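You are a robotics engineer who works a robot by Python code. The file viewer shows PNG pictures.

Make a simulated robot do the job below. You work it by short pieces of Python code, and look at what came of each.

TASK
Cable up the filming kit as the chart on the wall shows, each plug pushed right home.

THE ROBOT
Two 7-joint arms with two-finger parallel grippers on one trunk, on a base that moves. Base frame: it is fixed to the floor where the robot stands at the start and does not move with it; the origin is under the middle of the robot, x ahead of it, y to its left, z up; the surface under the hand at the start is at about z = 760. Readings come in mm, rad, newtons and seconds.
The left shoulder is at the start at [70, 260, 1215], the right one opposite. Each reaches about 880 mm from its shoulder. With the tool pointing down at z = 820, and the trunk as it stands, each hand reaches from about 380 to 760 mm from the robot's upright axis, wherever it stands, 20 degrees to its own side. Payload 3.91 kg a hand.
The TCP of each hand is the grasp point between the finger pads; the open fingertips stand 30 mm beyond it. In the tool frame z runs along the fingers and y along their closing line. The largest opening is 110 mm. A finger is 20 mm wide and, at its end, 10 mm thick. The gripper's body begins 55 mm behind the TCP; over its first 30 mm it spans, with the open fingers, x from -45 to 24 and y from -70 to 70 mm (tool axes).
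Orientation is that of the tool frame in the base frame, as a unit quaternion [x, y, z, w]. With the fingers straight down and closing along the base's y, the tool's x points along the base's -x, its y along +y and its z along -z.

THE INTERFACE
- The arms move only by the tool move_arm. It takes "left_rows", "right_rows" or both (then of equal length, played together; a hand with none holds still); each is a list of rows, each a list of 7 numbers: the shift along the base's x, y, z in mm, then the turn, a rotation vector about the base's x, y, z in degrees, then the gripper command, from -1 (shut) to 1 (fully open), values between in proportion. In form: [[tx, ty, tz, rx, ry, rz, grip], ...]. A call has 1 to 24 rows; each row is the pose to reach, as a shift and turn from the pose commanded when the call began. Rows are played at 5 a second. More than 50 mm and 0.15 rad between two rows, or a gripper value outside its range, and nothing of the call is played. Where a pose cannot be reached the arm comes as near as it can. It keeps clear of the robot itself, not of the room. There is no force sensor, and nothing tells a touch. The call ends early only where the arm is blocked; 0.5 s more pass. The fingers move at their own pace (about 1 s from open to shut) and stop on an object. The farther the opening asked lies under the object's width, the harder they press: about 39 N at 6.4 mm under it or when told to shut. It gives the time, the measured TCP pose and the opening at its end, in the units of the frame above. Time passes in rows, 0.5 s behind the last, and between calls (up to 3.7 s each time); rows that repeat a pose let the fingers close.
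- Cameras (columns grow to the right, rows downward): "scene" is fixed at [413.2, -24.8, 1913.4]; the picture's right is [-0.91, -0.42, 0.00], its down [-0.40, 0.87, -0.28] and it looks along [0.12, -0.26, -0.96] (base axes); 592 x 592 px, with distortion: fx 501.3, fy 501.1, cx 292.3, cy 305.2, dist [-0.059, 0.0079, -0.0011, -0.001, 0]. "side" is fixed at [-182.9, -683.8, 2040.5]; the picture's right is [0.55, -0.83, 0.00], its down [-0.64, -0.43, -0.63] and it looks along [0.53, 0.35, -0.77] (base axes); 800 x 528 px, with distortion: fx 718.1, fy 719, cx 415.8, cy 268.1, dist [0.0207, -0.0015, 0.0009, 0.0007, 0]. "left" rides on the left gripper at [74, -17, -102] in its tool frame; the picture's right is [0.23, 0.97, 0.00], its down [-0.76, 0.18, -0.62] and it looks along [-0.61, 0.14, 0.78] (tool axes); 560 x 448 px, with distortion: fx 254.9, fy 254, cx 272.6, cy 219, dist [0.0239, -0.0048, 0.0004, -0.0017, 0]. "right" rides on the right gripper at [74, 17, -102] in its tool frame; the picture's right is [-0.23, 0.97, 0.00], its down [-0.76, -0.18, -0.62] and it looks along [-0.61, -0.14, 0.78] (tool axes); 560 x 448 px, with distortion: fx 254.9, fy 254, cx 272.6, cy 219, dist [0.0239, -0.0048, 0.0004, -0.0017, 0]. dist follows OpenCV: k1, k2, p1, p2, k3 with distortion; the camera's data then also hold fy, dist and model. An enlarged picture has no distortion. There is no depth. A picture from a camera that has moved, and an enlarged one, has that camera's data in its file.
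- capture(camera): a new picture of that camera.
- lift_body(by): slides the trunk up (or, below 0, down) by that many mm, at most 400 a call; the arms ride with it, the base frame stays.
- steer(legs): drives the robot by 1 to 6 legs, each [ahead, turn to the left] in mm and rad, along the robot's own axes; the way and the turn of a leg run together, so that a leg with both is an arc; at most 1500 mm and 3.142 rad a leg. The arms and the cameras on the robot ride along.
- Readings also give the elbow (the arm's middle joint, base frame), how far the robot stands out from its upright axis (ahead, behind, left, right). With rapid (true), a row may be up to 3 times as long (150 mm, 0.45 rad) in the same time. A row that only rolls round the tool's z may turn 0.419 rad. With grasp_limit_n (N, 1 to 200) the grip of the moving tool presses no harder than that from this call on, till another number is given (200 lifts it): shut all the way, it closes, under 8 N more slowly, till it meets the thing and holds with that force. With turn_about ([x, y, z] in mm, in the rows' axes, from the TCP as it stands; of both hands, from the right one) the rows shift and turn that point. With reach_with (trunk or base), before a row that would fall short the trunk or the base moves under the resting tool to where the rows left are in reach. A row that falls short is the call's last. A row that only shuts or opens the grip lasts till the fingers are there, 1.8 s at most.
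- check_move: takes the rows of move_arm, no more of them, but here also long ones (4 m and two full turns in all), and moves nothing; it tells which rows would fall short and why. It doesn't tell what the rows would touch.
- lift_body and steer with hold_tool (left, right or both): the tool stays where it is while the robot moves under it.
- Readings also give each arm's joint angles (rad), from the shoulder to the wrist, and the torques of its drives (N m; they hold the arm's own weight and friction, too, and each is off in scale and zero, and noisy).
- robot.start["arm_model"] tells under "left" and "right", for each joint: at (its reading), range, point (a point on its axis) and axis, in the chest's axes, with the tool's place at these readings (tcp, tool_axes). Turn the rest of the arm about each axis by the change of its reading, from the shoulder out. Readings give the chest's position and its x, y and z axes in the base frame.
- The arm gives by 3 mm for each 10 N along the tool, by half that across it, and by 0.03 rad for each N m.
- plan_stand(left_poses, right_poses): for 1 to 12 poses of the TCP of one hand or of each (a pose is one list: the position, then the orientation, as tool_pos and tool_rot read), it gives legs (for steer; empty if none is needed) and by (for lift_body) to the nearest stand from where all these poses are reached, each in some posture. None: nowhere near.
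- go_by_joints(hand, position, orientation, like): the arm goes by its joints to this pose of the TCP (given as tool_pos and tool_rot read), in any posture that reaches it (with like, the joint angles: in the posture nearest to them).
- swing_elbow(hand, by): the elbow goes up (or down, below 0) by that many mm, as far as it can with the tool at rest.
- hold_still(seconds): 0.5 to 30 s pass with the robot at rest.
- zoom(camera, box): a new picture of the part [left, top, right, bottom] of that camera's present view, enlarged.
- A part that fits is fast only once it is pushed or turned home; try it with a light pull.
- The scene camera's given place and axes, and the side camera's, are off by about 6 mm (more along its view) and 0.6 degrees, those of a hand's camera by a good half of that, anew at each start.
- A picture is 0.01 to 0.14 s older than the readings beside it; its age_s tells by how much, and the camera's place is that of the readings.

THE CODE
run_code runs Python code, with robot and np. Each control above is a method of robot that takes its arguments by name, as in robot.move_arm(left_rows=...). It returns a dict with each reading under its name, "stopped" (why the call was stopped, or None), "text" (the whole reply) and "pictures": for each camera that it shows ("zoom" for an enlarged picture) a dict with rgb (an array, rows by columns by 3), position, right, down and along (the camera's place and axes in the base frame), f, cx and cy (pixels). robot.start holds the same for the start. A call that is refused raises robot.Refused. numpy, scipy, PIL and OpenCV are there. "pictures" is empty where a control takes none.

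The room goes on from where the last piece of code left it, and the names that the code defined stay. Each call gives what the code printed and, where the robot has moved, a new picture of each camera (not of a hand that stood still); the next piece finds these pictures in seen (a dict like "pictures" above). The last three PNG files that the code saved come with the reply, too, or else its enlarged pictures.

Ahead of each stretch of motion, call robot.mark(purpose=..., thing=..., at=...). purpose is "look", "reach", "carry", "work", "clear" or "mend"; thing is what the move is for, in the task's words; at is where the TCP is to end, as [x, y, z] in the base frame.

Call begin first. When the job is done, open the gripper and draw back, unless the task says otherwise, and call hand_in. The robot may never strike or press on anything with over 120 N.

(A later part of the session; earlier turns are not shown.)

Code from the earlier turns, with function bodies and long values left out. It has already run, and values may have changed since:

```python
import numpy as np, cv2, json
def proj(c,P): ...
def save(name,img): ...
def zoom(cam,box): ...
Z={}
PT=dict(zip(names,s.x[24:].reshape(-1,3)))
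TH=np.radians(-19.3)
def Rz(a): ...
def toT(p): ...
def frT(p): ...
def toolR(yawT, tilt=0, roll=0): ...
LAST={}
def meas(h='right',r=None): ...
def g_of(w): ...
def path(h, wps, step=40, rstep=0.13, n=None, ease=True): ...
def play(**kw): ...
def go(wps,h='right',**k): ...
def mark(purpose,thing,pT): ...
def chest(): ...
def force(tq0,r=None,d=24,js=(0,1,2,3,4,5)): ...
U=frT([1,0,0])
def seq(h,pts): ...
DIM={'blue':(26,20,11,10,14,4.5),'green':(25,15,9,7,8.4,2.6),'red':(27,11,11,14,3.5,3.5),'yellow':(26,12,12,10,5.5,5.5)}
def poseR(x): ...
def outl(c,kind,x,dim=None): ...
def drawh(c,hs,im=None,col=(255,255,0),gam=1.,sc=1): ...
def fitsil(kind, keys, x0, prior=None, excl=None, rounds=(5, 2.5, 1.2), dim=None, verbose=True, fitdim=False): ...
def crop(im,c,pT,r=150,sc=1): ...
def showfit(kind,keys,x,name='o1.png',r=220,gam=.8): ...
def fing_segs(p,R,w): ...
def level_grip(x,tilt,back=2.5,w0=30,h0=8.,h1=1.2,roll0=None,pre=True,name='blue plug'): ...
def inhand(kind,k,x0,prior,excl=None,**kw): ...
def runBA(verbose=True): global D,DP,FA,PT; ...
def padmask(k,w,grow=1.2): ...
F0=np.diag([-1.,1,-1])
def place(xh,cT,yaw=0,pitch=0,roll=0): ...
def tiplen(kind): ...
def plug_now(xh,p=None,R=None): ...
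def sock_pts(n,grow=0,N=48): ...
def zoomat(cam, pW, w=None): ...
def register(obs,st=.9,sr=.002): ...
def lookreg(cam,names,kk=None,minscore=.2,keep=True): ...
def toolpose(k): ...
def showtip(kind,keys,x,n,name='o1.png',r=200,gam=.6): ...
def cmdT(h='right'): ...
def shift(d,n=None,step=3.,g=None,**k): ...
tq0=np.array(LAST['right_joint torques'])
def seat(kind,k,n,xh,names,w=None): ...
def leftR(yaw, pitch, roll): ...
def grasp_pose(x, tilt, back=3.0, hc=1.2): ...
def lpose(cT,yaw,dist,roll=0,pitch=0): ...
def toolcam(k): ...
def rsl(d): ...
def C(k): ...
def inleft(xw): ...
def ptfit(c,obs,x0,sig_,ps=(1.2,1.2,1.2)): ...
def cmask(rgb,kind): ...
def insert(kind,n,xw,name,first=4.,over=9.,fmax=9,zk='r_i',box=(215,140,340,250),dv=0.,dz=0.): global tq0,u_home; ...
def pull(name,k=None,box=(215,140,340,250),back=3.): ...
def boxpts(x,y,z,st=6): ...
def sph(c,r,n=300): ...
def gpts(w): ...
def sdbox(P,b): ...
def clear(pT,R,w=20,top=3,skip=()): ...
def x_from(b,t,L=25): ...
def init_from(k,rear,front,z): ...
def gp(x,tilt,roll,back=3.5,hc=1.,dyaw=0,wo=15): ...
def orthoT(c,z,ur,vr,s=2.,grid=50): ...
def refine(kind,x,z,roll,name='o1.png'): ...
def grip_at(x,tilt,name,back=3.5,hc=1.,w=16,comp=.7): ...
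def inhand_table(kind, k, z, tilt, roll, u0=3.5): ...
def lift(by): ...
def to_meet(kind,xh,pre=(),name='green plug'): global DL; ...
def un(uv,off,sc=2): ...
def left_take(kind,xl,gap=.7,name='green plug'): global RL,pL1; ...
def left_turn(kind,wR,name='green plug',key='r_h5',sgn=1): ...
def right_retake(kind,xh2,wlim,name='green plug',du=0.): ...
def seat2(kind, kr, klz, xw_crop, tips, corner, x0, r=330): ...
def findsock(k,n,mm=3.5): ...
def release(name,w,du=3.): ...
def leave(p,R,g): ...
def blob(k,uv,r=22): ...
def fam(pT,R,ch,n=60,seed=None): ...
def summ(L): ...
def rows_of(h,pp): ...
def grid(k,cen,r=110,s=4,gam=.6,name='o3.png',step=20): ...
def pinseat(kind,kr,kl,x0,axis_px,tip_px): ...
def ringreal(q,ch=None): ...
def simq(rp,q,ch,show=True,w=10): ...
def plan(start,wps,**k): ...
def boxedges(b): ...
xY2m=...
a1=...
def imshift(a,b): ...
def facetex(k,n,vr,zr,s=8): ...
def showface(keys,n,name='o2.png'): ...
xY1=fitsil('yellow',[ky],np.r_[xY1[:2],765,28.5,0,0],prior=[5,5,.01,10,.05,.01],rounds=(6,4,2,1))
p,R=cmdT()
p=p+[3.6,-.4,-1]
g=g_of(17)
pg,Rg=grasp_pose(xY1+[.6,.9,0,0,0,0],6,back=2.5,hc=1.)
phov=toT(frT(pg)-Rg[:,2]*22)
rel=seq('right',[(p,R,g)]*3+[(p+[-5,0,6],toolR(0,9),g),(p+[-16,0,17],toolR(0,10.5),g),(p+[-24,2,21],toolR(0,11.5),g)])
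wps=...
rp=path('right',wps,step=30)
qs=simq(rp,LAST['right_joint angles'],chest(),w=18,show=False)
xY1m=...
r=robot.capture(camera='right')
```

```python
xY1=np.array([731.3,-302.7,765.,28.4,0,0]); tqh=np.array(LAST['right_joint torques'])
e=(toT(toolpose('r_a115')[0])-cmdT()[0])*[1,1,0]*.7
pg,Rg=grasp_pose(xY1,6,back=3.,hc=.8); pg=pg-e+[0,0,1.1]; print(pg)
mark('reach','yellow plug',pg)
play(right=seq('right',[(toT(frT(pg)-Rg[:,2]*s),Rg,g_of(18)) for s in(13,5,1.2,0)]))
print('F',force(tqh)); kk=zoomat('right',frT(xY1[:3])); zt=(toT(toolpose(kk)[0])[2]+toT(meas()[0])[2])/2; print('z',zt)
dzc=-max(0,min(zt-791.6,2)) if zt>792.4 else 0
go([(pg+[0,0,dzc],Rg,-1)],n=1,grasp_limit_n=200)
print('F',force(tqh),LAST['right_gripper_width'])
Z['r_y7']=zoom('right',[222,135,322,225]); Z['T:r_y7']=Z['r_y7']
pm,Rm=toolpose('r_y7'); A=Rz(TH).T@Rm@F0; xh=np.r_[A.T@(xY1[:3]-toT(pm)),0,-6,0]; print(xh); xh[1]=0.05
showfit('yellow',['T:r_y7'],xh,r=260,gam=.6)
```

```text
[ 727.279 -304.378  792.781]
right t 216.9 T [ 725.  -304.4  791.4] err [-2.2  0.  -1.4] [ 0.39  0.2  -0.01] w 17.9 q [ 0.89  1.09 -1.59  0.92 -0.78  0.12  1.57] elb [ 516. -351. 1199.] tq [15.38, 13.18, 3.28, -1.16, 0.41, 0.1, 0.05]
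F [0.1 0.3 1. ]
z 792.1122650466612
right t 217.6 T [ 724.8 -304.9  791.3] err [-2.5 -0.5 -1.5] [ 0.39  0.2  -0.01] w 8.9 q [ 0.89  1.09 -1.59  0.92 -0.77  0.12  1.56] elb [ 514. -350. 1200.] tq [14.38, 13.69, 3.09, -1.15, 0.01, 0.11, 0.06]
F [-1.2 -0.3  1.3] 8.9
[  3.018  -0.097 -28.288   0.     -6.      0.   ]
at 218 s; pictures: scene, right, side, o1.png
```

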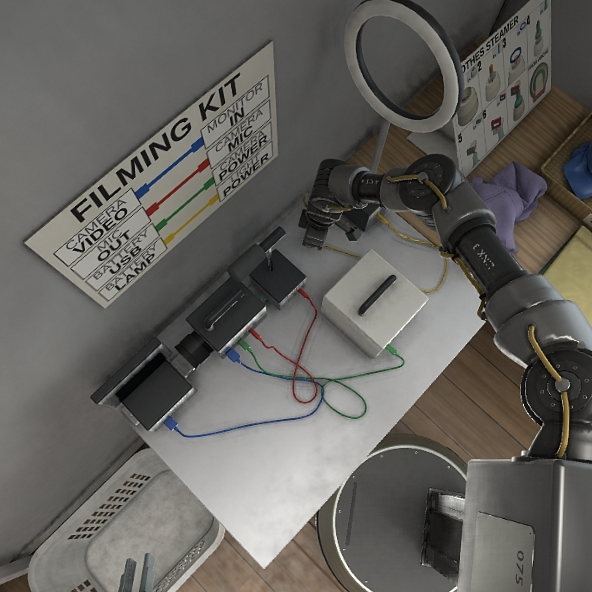

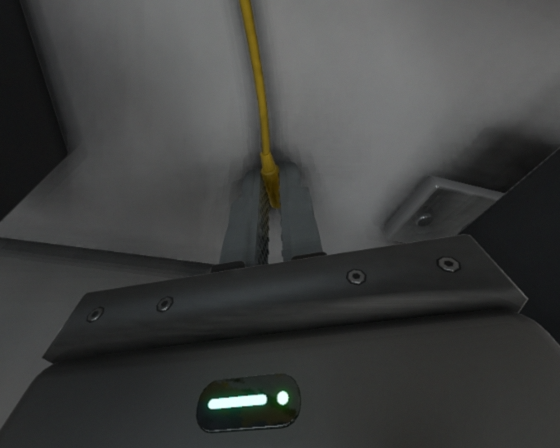

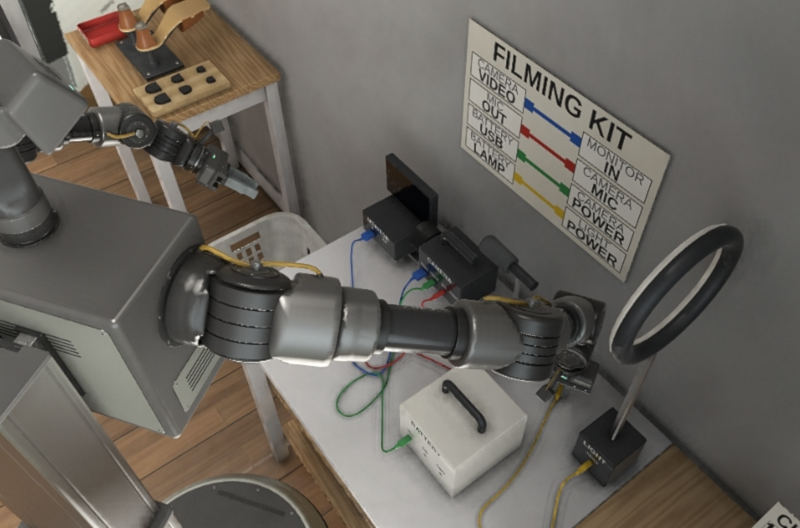

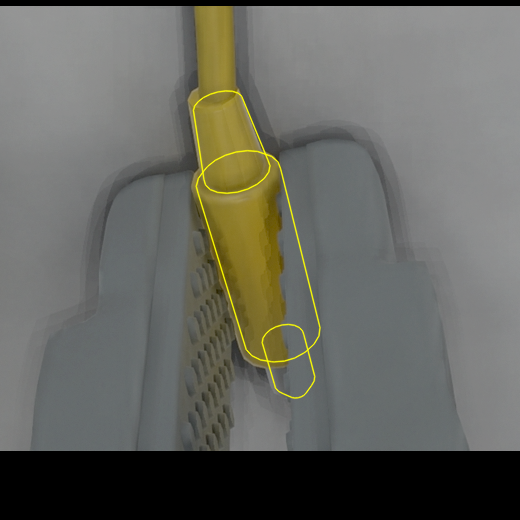

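```python
xh=np.array([2.6,0.,-27.3,0,-6,0.]); S=toT(PT['batLAMP']); pp,Rp=place(xh,S-[10+tiplen('yellow'),0,0])
p,R=cmdT()
wps=[(p+[-8,-2,32],R,-1),([645,-352,848],toolR(18,10),-1),([575,-415,853],toolR(10,8),-1),([420,-412,852],toolR(10,6),-1),([370,-362,846],toolR(6,6),-1),(pp+[0,0,1.5],Rp,-1)]
rp=path('right',wps,step=34); qs=simq(rp,LAST['right_joint angles'],chest(),show=False); print(len(rp),min(ringreal(q)[0].min() for q in qs),min(clear(toT(p_),R_,10,top=1)[0] for p_,R_,g_ in rp))
t=robot.check_move(right_rows=rows_of('right',rp))['text']; print(t)
if 'every row is in reach' in t and min(ringreal(q)[0].min() for q in qs)>12:
    mark('carry','yellow plug',pp); play(right=rp)
    Z['r_y8']=zoom('right',[215,140,340,250]); kL=zoomat('left',PT['batLAMP']); kS=zoomat('side',PT['batLAMP'])
    im=lookreg('right',['batFAN'],keep=False); save('o2.png',im)
    xw=plug_now(xh,*toolpose('r_y8')); print(xw, xw[:3]+poseR(xw)[:,0]*tiplen('yellow')-S)
    showtip('yellow',['r_y8',kL,kS],xw,'batLAMP',r=230)
```

```text
16 13.0 (17.6, 'finger', 'battery')
every row is in reach
right t 221.3 T [ 377.3 -308.1  832.3] err [-0.7 -1.  -1.3] [ 0.47 -0.31  0.42] w 8.9 q [ 0.52  1.5  -1.91  2.22 -0.11 -0.77  2.26] elb [ 435. -476. 1272.] tq [3.34, 15.79, 0.56, 3.44, 0.21, 0.09, 0.1]
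  batFAN 0.78 [ 0.38 -0.21];
right reg [-0.28  0.17  0.09] [ 0.1  0.3 -0. ] res [-0.  0.]
[ 383.797 -306.926  804.773    0.245    0.289    0.475] [-9.703  0.27  -0.313]
at 221 s; pictures: scene, right, side, o2.png, o1.png
```

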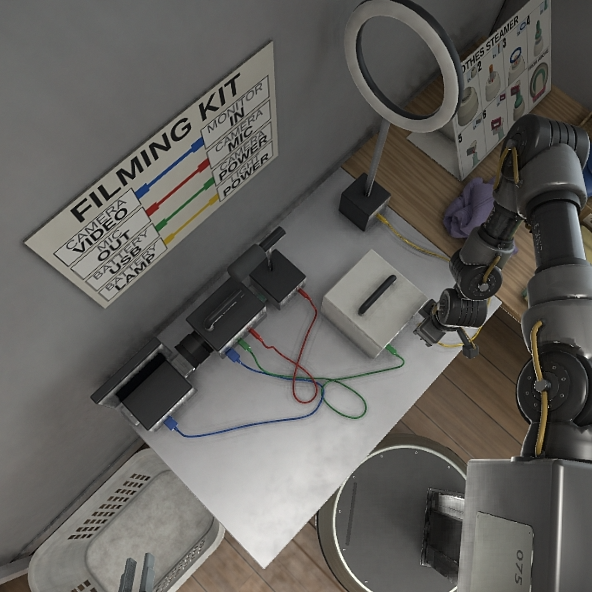

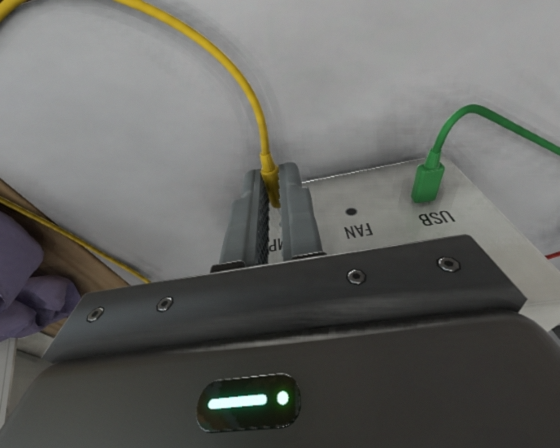

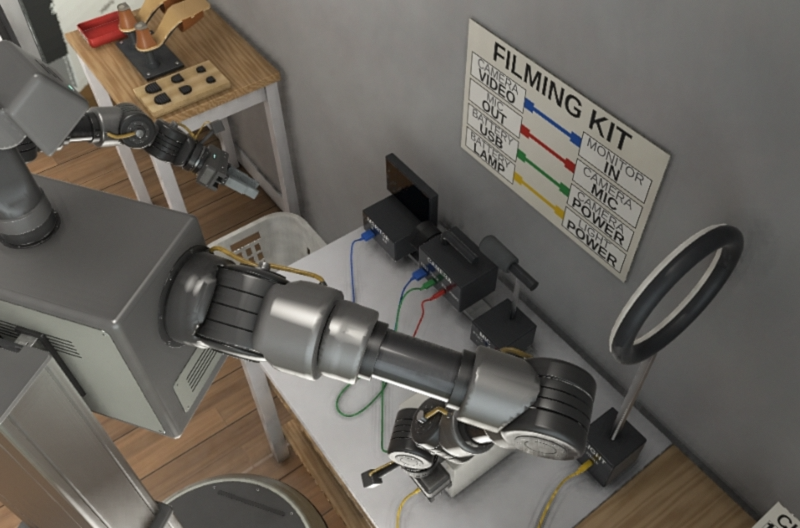

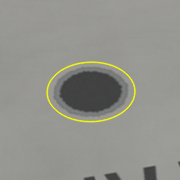

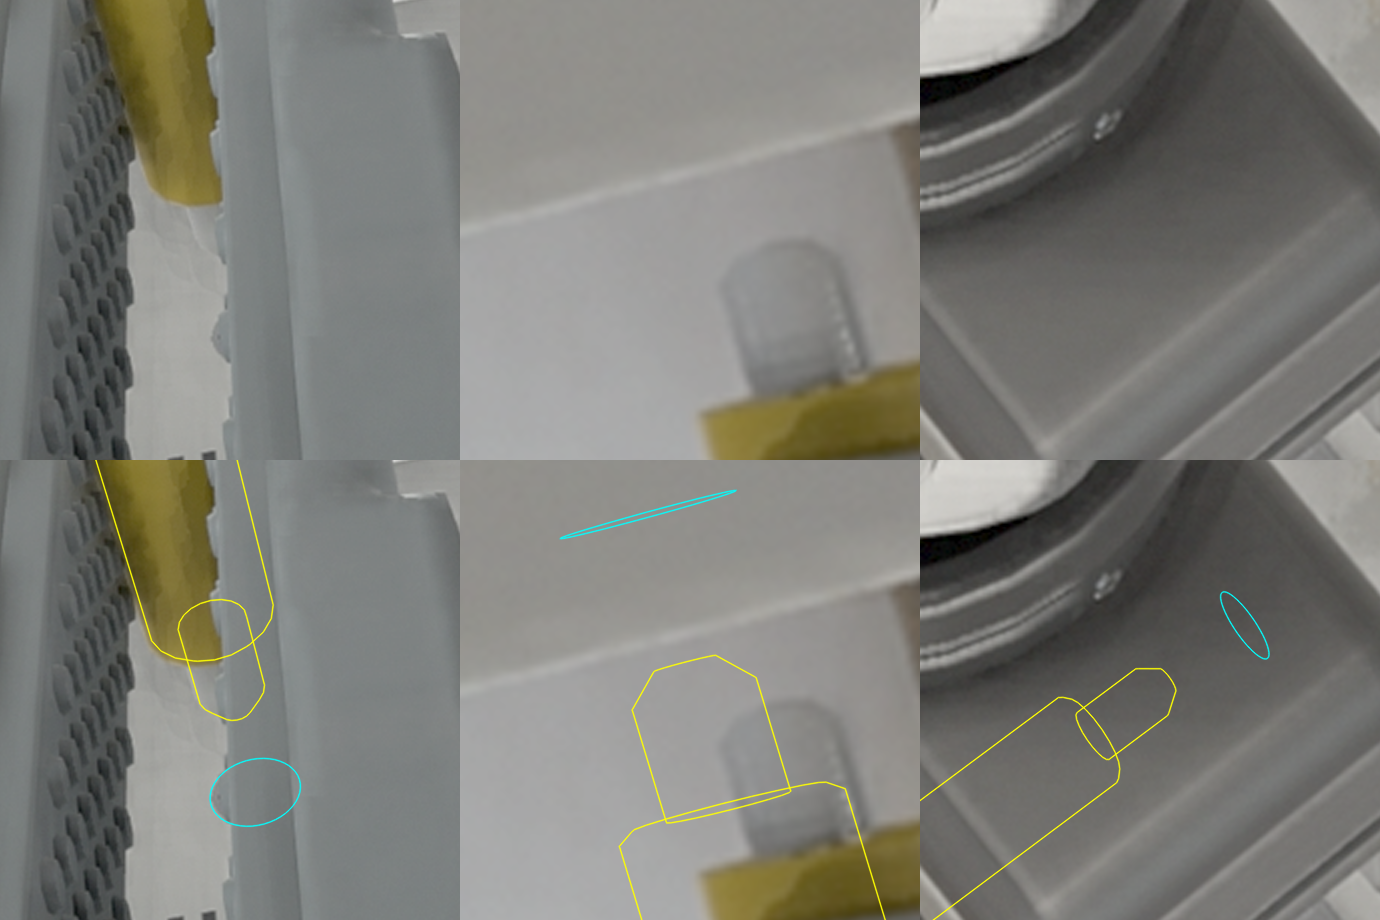

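```python
kG=zoomat('left',PT['batUSB']-U*12)
xg0=np.r_[toT(PT['batUSB'])+[-12.65,-.3,.2],0,0,0]
xg=fitsil('green',[kG],xg0,prior=[5,.01,5,.1,1,.5],rounds=(5,3,1.5,1)); print('green seen off by',xg[:3]-xg0[:3])
showfit('green',[kG],xg,name='o2.png')
register([(kG,'batUSB',proj(C(kG),PT['batUSB']+frT(xg[:3])-frT(xg0[:3]))[0])],st=1.5,sr=.01)
xy=fitsil('yellow',[kL],xw,prior=[5,.01,5,.1,.3,.01],rounds=(3,1.5,1)); print(xy[:3]-xw[:3])
showtip('yellow',[kL],xw,'batLAMP',r=330)
```

```text
green [ 402.68 -217.5   806.     -0.      1.08    3.46] dim [25.3 12.3  7.4] {'l_a121': (163, 0.17)}
green seen off by [-0.571 -0.     0.595]
left reg [-0.02 -0.02  0.02] [-0.3  0.8  0.5] res [-0. -0.]
yellow [ 383.81 -306.93  804.78    0.25    0.29    0.47] dim [26. 10. 10.] {'l_a118': (10, 0.38)}
[0.017 0.    0.005]
at 221 s; pictures: o2.png, o1.png
```

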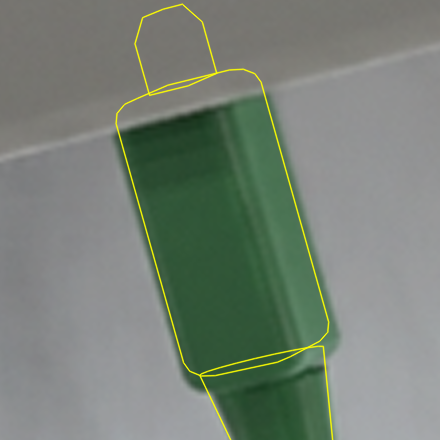

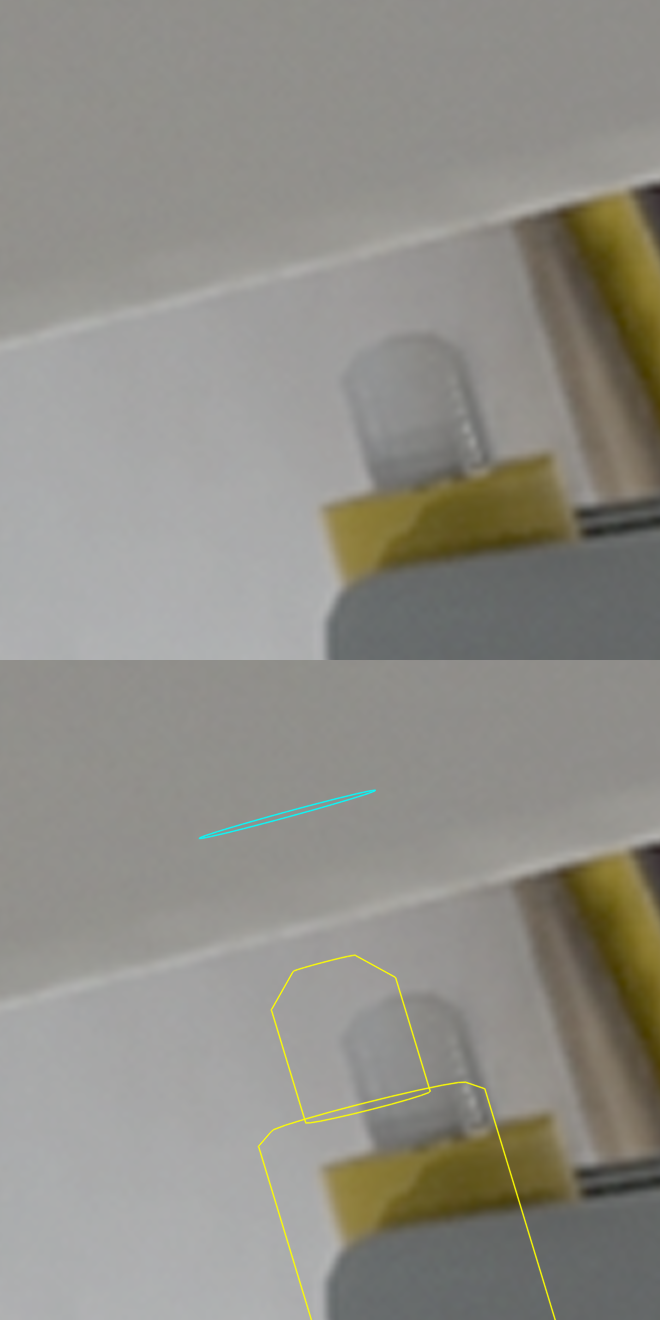

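```python
kg=zoomat('right',PT['batUSB']-U*12); kf=zoomat('right',PT['batFAN'])
xg=fitsil('green',[kg],xg0,prior=[.01,5,5,1,.3,1],rounds=(3,1.5,.8)); print('green in right cam',xg[:3]-xg0[:3])
showfit('green',[kg],xg,name='o2.png')
Z['r_y8m']=zoom('right',[245,190,315,246])
A=facetex('r_y8m','batLAMP',(-10,6),(-8,18),s=24); im=np.dstack([np.clip((A-60)*2,0,255).astype(np.uint8)]*3).copy(); cv2.circle(im,(240,192),int(3.9*24),(255,255,0),1)
B=facetex(kf,'batFAN',(-10,6),(-8,18),s=24); im2=np.dstack([np.clip((B-60)*2,0,255).astype(np.uint8)]*3).copy(); cv2.circle(im2,(240,192),int(3.9*24),(255,255,0),1)
save('o1.png',np.hstack([im,im2]))
# fingertip of the right hand in the left picture
c=C(kL); tp,Rt=toolpose('r_y8'); w=LAST['right_gripper_width']
im=drawh(c,[],gam=.6,sc=2).copy()
for yy,col in((w/2+FA[2],(0,255,255)),(w/2+10,(255,0,255))):
    P=np.array([tp+Rt@[x_,yy,z_] for x_,z_ in((-FA[0],0),(-FA[0],FA[1]),(FA[0],FA[1]),(FA[0],0))]); cv2.polylines(im,[((proj(c,P)+.5)*2).astype(np.int32)],False,col,1)
im=drawh(c,outl(c,'yellow',xw),im=im,sc=2); save('o3.png',cv2.resize(crop(im,c,xw[:3],220,2),None,fx=2,fy=2))
```

```text
green [ 403.25 -217.63  805.43   -0.6     0.02    4.  ] dim [25.3 12.3  7.4] {'r_a122': (179, 0.16)}
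green in right cam [-0.    -0.127  0.033]
at 221 s; pictures: o2.png, o1.png, o3.png
```

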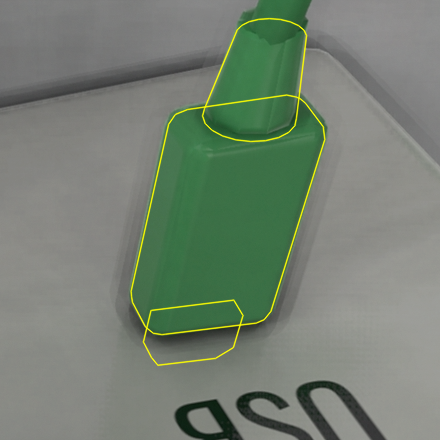

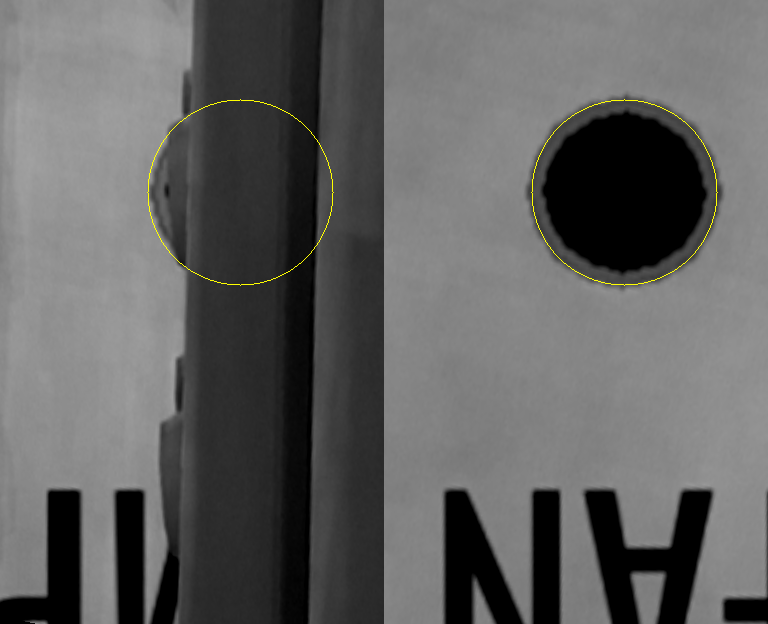

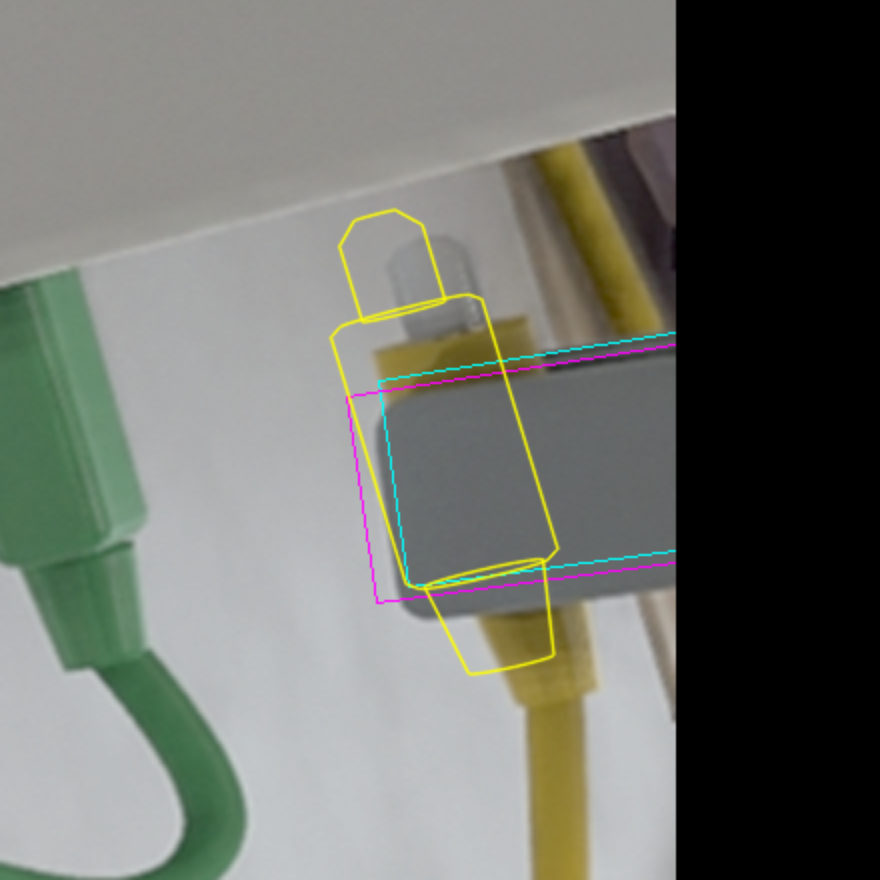

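```python
xh=np.array([1.6,0.,-25.7,0,-6,0.]); xw=plug_now(xh,*toolpose('r_y8')); e=xw[:3]+poseR(xw)[:,0]*tiplen('yellow')-S; print(e)
p,R=cmdT(); mark('work','yellow plug',p+[20,-.5,-1.5])
play(right=seq('right',[(p+[3.5,-.4,-1.],R,-1),(p+[7,-.7,-1.6],R,-1)]))
Z['r_y9']=zoom('right',[215,140,340,250]); kL=zoomat('left',PT['batLAMP'])
im=lookreg('right',['batFAN'],keep=False)
kg=zoomat('right',PT['batUSB']-U*12); xg=fitsil('green',[kg],xg0,prior=[.01,5,5,1,.3,1],rounds=(3,1.5,.8)); print('green in right cam',xg[:3]-xg0[:3])
xw=plug_now(xh,*toolpose('r_y9')); print(xw, xw[:3]+poseR(xw)[:,0]*tiplen('yellow')-S)
kG=zoomat('left',PT['batUSB']-U*12); xg=fitsil('green',[kG],xg0+[-2,0,.8,0,0,0],prior=[5,.01,5,.1,1,.5],rounds=(3,1.5,1)); print('green seen off by',xg[:3]-xg0[:3])
register([(kG,'batUSB',proj(C(kG),PT['batUSB']+frT(xg[:3])-frT(xg0[:3]))[0])],st=1.5,sr=.01)
showtip('yellow',['r_y9',kL],xw,'batLAMP',r=280); showfit('green',[kG],xg0,name='o2.png')
```

```text
[-10.872   0.253   1.167]
right t 222.0 T [ 384.  -306.8  831.3] err [-1.1  1.  -0.7] [ 0.47 -0.31  0.42] w 8.9 q [ 0.53  1.5  -1.9   2.21 -0.15 -0.75  2.28] elb [ 432. -477. 1274.] tq [3.32, 15.34, 0.5, 3.53, 0.18, 0.08, 0.07]
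  batFAN 0.75 [-0.74  0.7 ];
right reg [ 0.55 -0.57 -0.2 ] [-0.5 -0.5  0.1] res [ 0.1 -0.1]
green [ 403.25 -217.71  805.35   -0.54    0.01    3.84] dim [25.3 12.3  7.4] {'r_a126': (188, 0.15)}
green in right cam [-0.    -0.208 -0.048]
[ 389.995 -305.963  805.766    0.339    0.284    0.455] [-3.505  1.27   0.678]
green [ 402.   -217.5   805.62   -0.01    0.63    3.5 ] dim [25.3 12.3  7.4] {'l_a127': (169, 0.19)}
green seen off by [-1.251 -0.     0.22 ]
left reg [-0.02 -0.04  0.01] [-1.   0.6  1.1] res [-0. -0.]
at 222 s; pictures: scene, right, side, o1.png, o2.png
```

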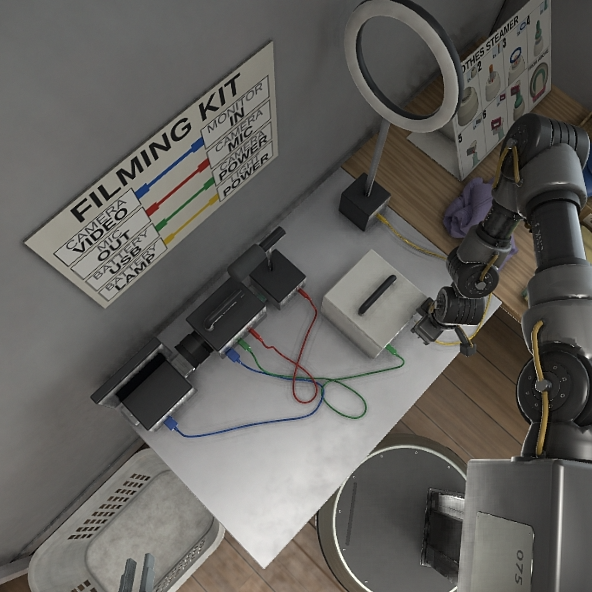

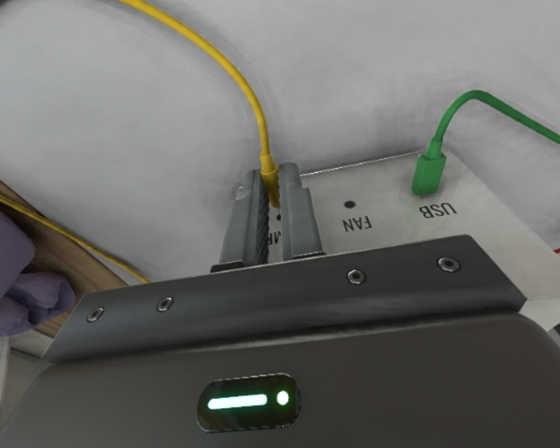

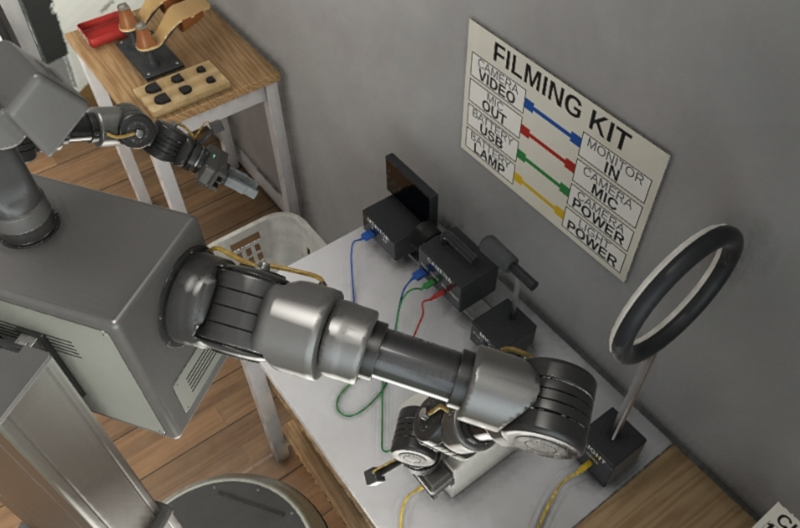

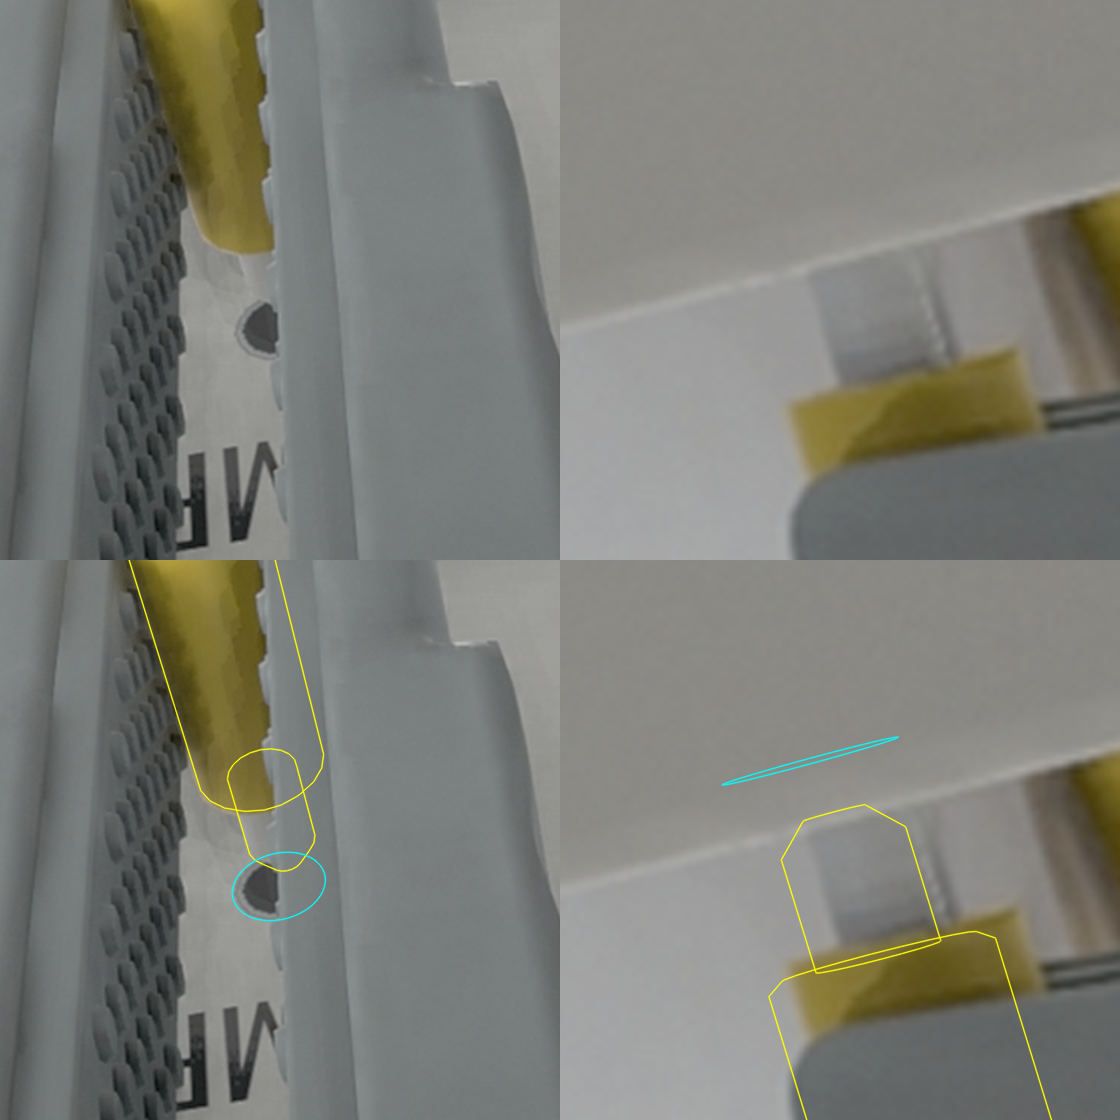

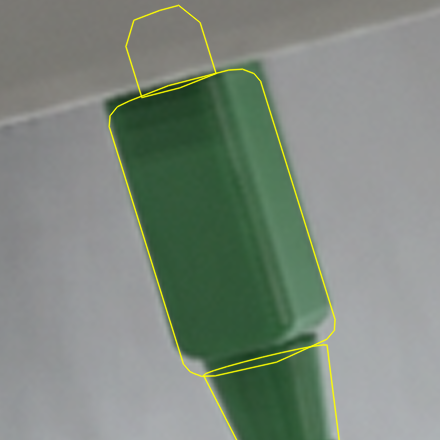

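```python
ok=insert('yellow','batLAMP',xw,'yellow plug',first=4.,over=7.5,zk='r_y10',dz=-.7,dv=.1)
k='r_y10b' if ok else 'r_y10a'
im=lookreg('right',['batFAN'],keep=False); kL=zoomat('left',PT['batLAMP'])
xw=plug_now(xh,*toolpose(k)); print('shoulder',xw[:3]+poseR(xw)[:,0]*13-S)
showtip('yellow',[k,kL],xw,'batLAMP',r=280); showface(['r_y9',k],'batLAMP')
```

```text
right t 223.1 T [ 390.7 -308.3  829.1] err [-1.7  0.7 -1.5] [0.41 0.14 0.08] w 8.9 q [ 0.54  1.5  -1.88  2.19 -0.19 -0.73  2.31] elb [ 434. -473. 1274.] tq [3.17, 16.46, 0.43, 1.35, 0.05, -0.59, 0.14]
F [ 2.1 -2.7 -3.4] depth by reading 3.2
right t 224.8 T [ 399.1 -308.4  830.7] err [-6.5  0.5  0.1] [0.83 0.33 0.32] w 8.9 q [ 0.56  1.51 -1.87  2.17 -0.23 -0.69  2.32] elb [ 433. -474. 1277.] tq [5.22, 18.0, 2.47, -1.32, 1.01, -1.63, 0.08]
F [ 8.6 -3.6 -5.5] short of home by reading -2.1
  batFAN 0.82 [0.27 0.79];
right reg [-0.23 -0.65 -0.01] [-0.5  0.2  0.2] res [-0.  -0.1]
shoulder [ 0.692  0.051 -0.146]
at 225 s; pictures: scene, right, side, o1.png, o2.png
```

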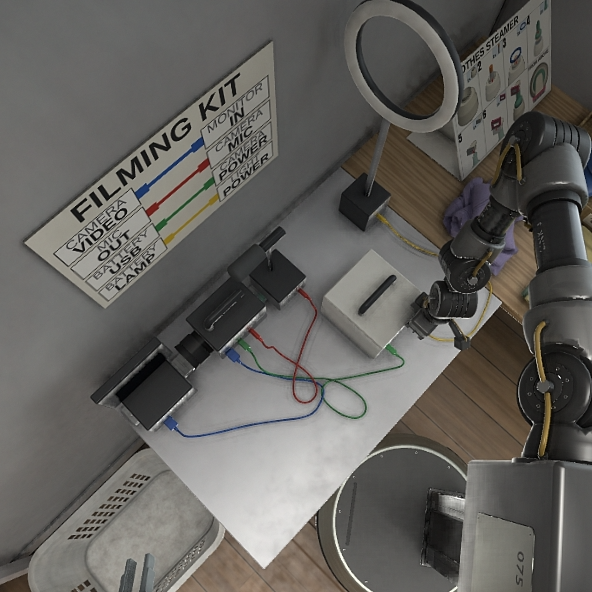

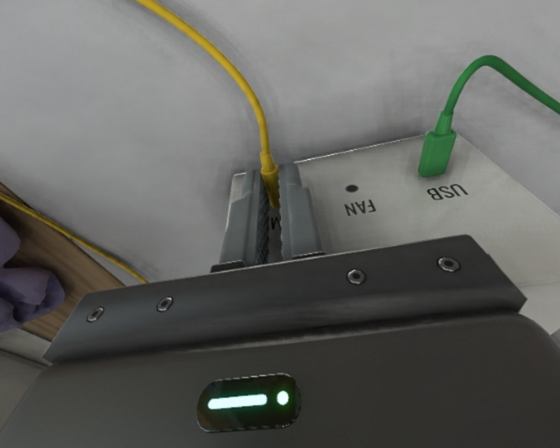

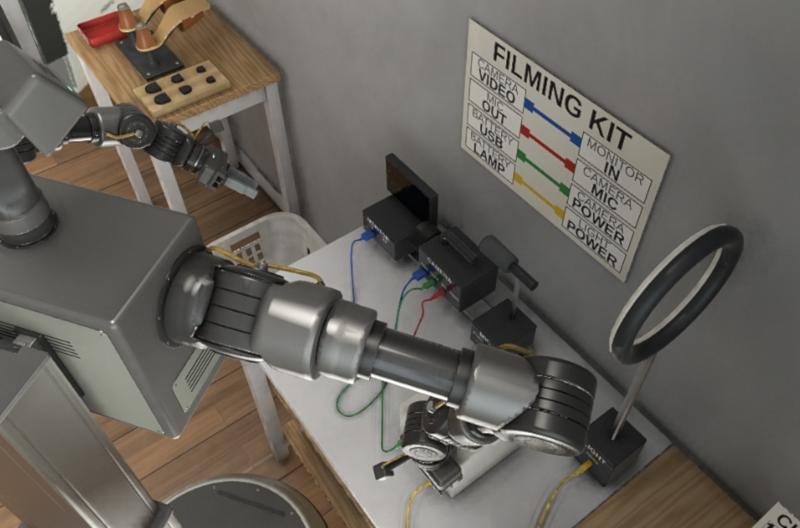

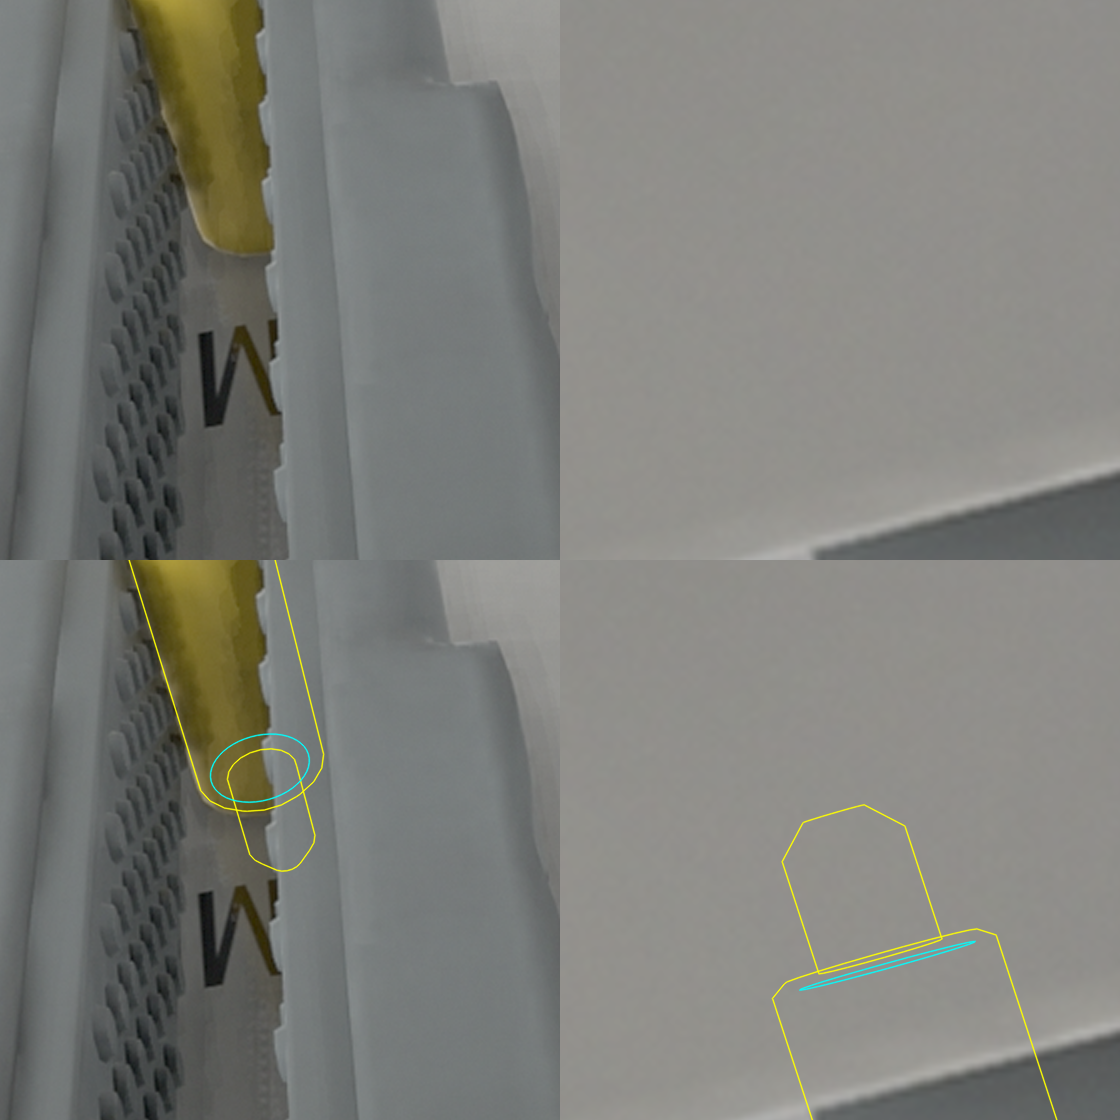

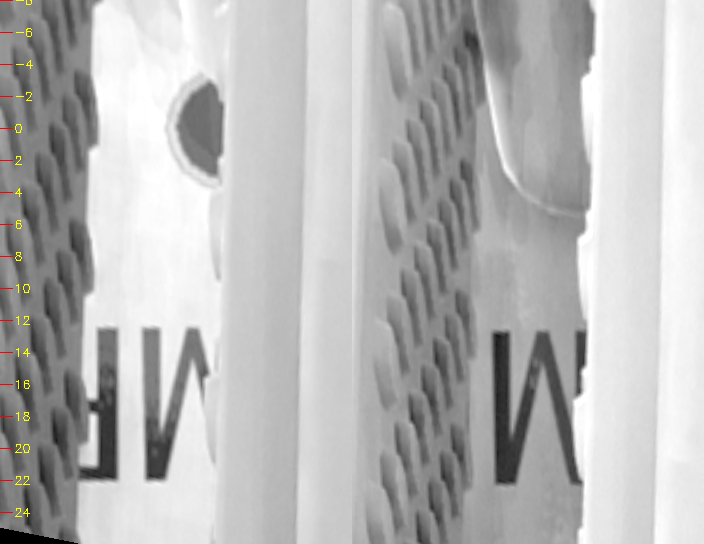

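```python
p,R=cmdT(); mark('work','yellow plug',toT(meas()[0]))
play(right=seq('right',[(p+[1.5,.3,.6],R,-1),(p+[2.8,.5,1.],R,-1)]))
print('F',force(tq0)); Z['r_y11']=zoom('right',[230,150,335,234])
pull('yellow plug','r_y12',box=(230,150,335,234),back=3.8)
showface(['r_y10b','r_y11','r_y12'],'batLAMP')
ks=zoomat('side',PT['batUSB']); kk=zoomat('scene',frT([500,-262,878]),140); save('o1.png',Z[kk]['rgb'])
```

```text
right t 225.5 T [ 399.3 -308.5  830.9] err [-9.1  0.  -0.7] [0.76 0.67 0.57] w 8.9 q [ 0.56  1.51 -1.86  2.17 -0.25 -0.68  2.33] elb [ 433. -474. 1277.] tq [7.92, 19.36, 4.33, -2.19, 1.65, -2.27, 0.11]
F [12.5 -3.8 -2.3]
right t 226.5 T [ 400.  -307.9  829.4] err [ 4.6  0.6 -2.2] [ 0.51 -1.12  0.06] w 8.9 q [ 0.54  1.51 -1.88  2.19 -0.17 -0.73  2.29] elb [ 433. -474. 1276.] tq [-2.02, 13.04, -3.66, 5.72, -1.37, 1.22, 0.08]
F [-8.6 -0.3 -2.9] moved back by reading -0.8
at 227 s; pictures: scene, side, o2.png, o1.png
```

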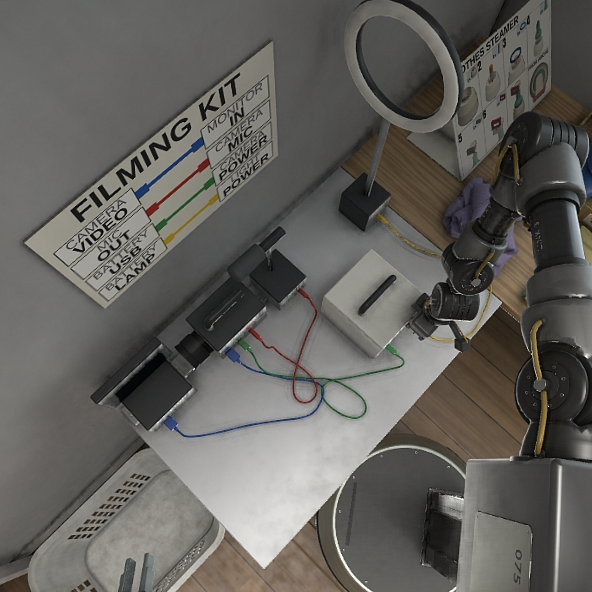

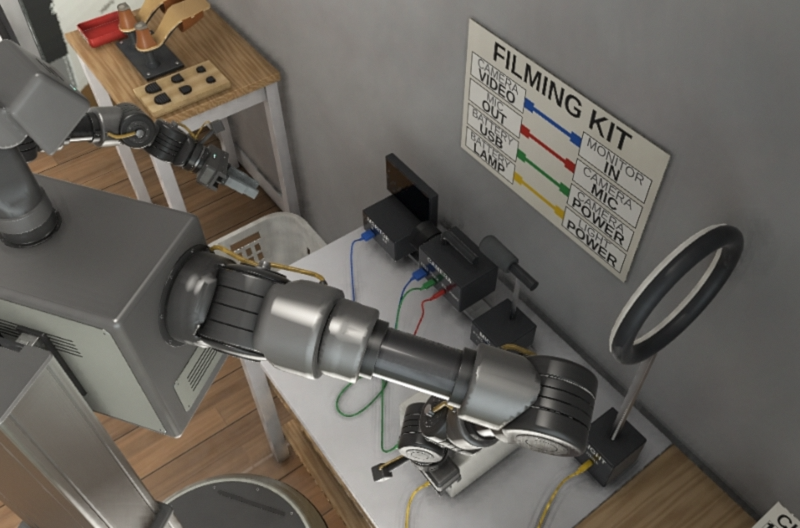

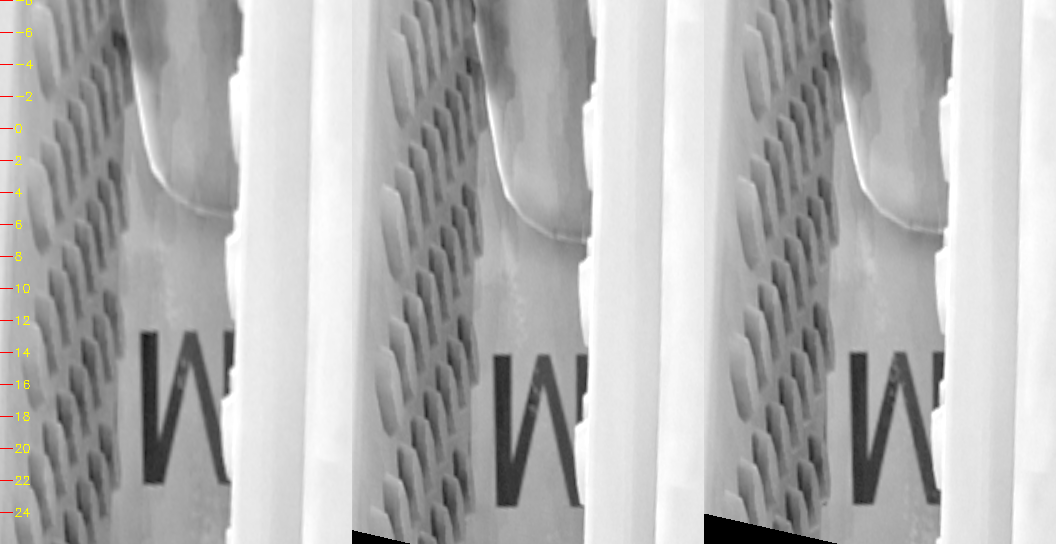

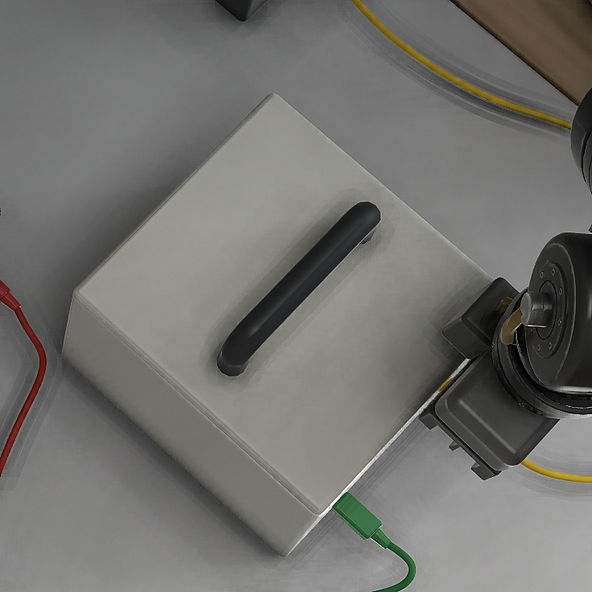

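```python
p,R=cmdT(); p=p+[4,.3,-.5]; g=g_of(18)
rel=seq('right',[(p,R,g)]*3+[(p+[-2,0,8],R,g),(p+[-8,0,21],R,g)])
best=None
for goal,tl in(([335,-370,915],0),([340,-390,915],0),([340,-400,905],0),([345,-350,890],0)):
    rp=rel+plan((p+[-8,0,21],R,g),[(p+[-30,-8,40],toolR(0,4),g_of(40)),(goal,toolR(0,tl),1)],step=26)
    t=robot.check_move(right_rows=rows_of('right',rp))['text']; qs=simq(rp,LAST['right_joint angles'],chest(),show=False)
    print(goal,t,np.round(qs[-1],2),min(ringreal(q)[0].min() for q in qs),min(clear(toT(p_),R_,(g_+1)*55,top=1)[0] for p_,R_,g_ in rp[5:]))
    if 'every row is in reach' in t and qs[-1][3]<2.45: best=goal; break
if best:
    mark('clear','yellow plug',best); play(right=rp)
```

```text
[335, -370, 915] every row is in reach [ 0.5   1.83 -1.94  2.37 -0.16 -0.57  2.16] 65.0 (18.6, 'finger', 'battery')
right t 229.1 T [ 332.9 -370.2  912.5] err [-2.1 -0.2 -2.5] [ 0.42 -0.39 -0.04] w 110.1 q [ 0.53  1.82 -1.98  2.36 -0.15 -0.57  2.15] elb [ 381. -508. 1377.] tq [-1.41, 15.62, -0.17, 2.84, 0.0, 0.17, 0.1]
at 229 s; pictures: scene, right, side
```

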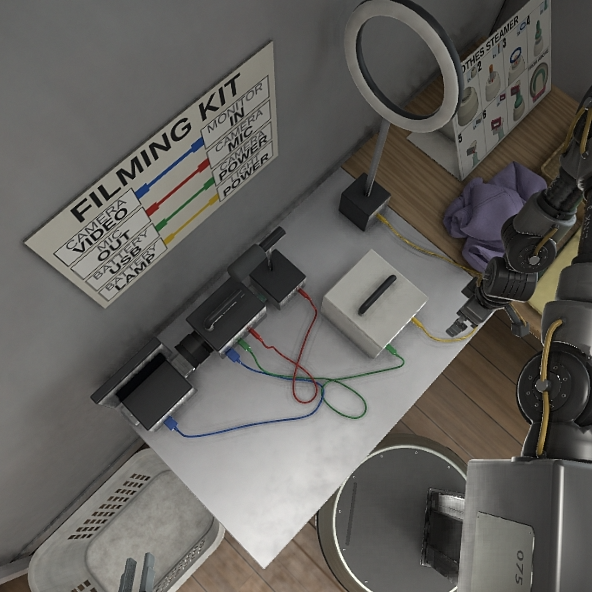

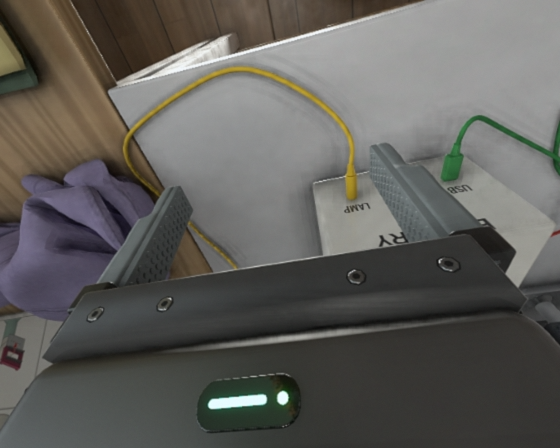

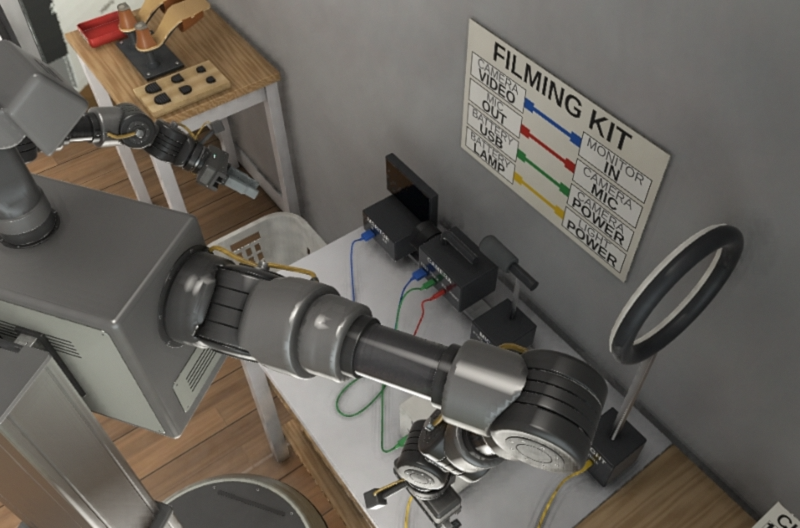

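```python
def tile(k,pT,r,size=340):
    c=C(k); im=drawh(c,[],gam=.65,sc=1); return cv2.resize(crop(im,c,np.array(pT),r,1),(size,size),interpolation=cv2.INTER_CUBIC)
row1=[];row2=[]
for n,kind in(('monIN','blue'),('camPOW','green'),('micOUT','red'),('lightP','yellow')):
    k=zoomat('side',PT[n]-U*10); row1.append(tile(k,toT(PT[n])-[10,0,0],190))
for n,cam,r in(('camPOW','scene',150),('micOUT','scene',100),('batUSB','right',220),('batLAMP','right',220)):
    k=zoomat(cam,PT[n]-U*10); row2.append(tile(k,toT(PT[n])-[10,0,0],r))
save('o1.png',np.vstack([np.hstack(row1),np.hstack(row2)]))
for n,kind,cams in(('monIN','blue',('scene','side')),('camVID','blue',('scene','side')),('camPOW','green',('scene','side')),('camMIC','red',('scene','side')),('micOUT','red',('scene','side')),('lightP','yellow',('scene','side')),('batUSB','green',('scene',)),('batLAMP','yellow',('scene',))):
    x0=np.r_[toT(PT[n])-[DIM[kind][0]/2,0,0],0,0,0]; ks_=[zoomat(c_,frT(x0[:3])) for c_ in cams]
    try:
        x=fitsil(kind,ks_,x0,prior=[5,2,.5,2,1,1],rounds=(3,1.5,1),verbose=False); print(n,kind,'offset from flush',np.round(x[:3]-x0[:3],1))
    except Exception as e: print(n,e)
Z['chart_end']=zoom('side',[455,10,685,290]); save('o2.png',Z['chart_end']['rgb'])
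kk=zoomat('scene',frT([500,-262,878]),140); c=C(kk); im=drawh(c,[],gam=.8,sc=1).copy()
for a,b in boxedges(((416,586),(-342,-183),(760,878))): A,B=proj(c,frT(np.array([a,b]))); cv2.line(im,tuple(A.astype(int)),tuple(B.astype(int)),(255,255,0),1)
save('o3.png',im); print('battery shift',np.hypot(449.8-416,-213.9+217.2)); print('ring',imshift('ring0',(Z.__setitem__('ring6',zoom('side',[660,200,780,280])) or 'ring6')))
```

```text
monIN blue offset from flush [ 0.6 -0.5  0.5]
camVID blue offset from flush [ 0.2 -0.3  0.7]
camPOW green offset from flush [ 0.4 -0.   0.8]
camMIC red offset from flush [ 0.9 -0.1  0.3]
micOUT red offset from flush [ 2.4 -0.1  0. ]
lightP yellow offset from flush [ 1.1 -0.  -0.5]
batUSB green offset from flush [ 0.1 -0.5  0. ]
batLAMP yellow offset from flush [-0.2 -0.2 -0. ]
battery shift 33.9607125955861
ring (array([ 0.085, -0.096], dtype=float32), 0.9970697281270323)
at 229 s; pictures: o1.png, o2.png, o3.png
```

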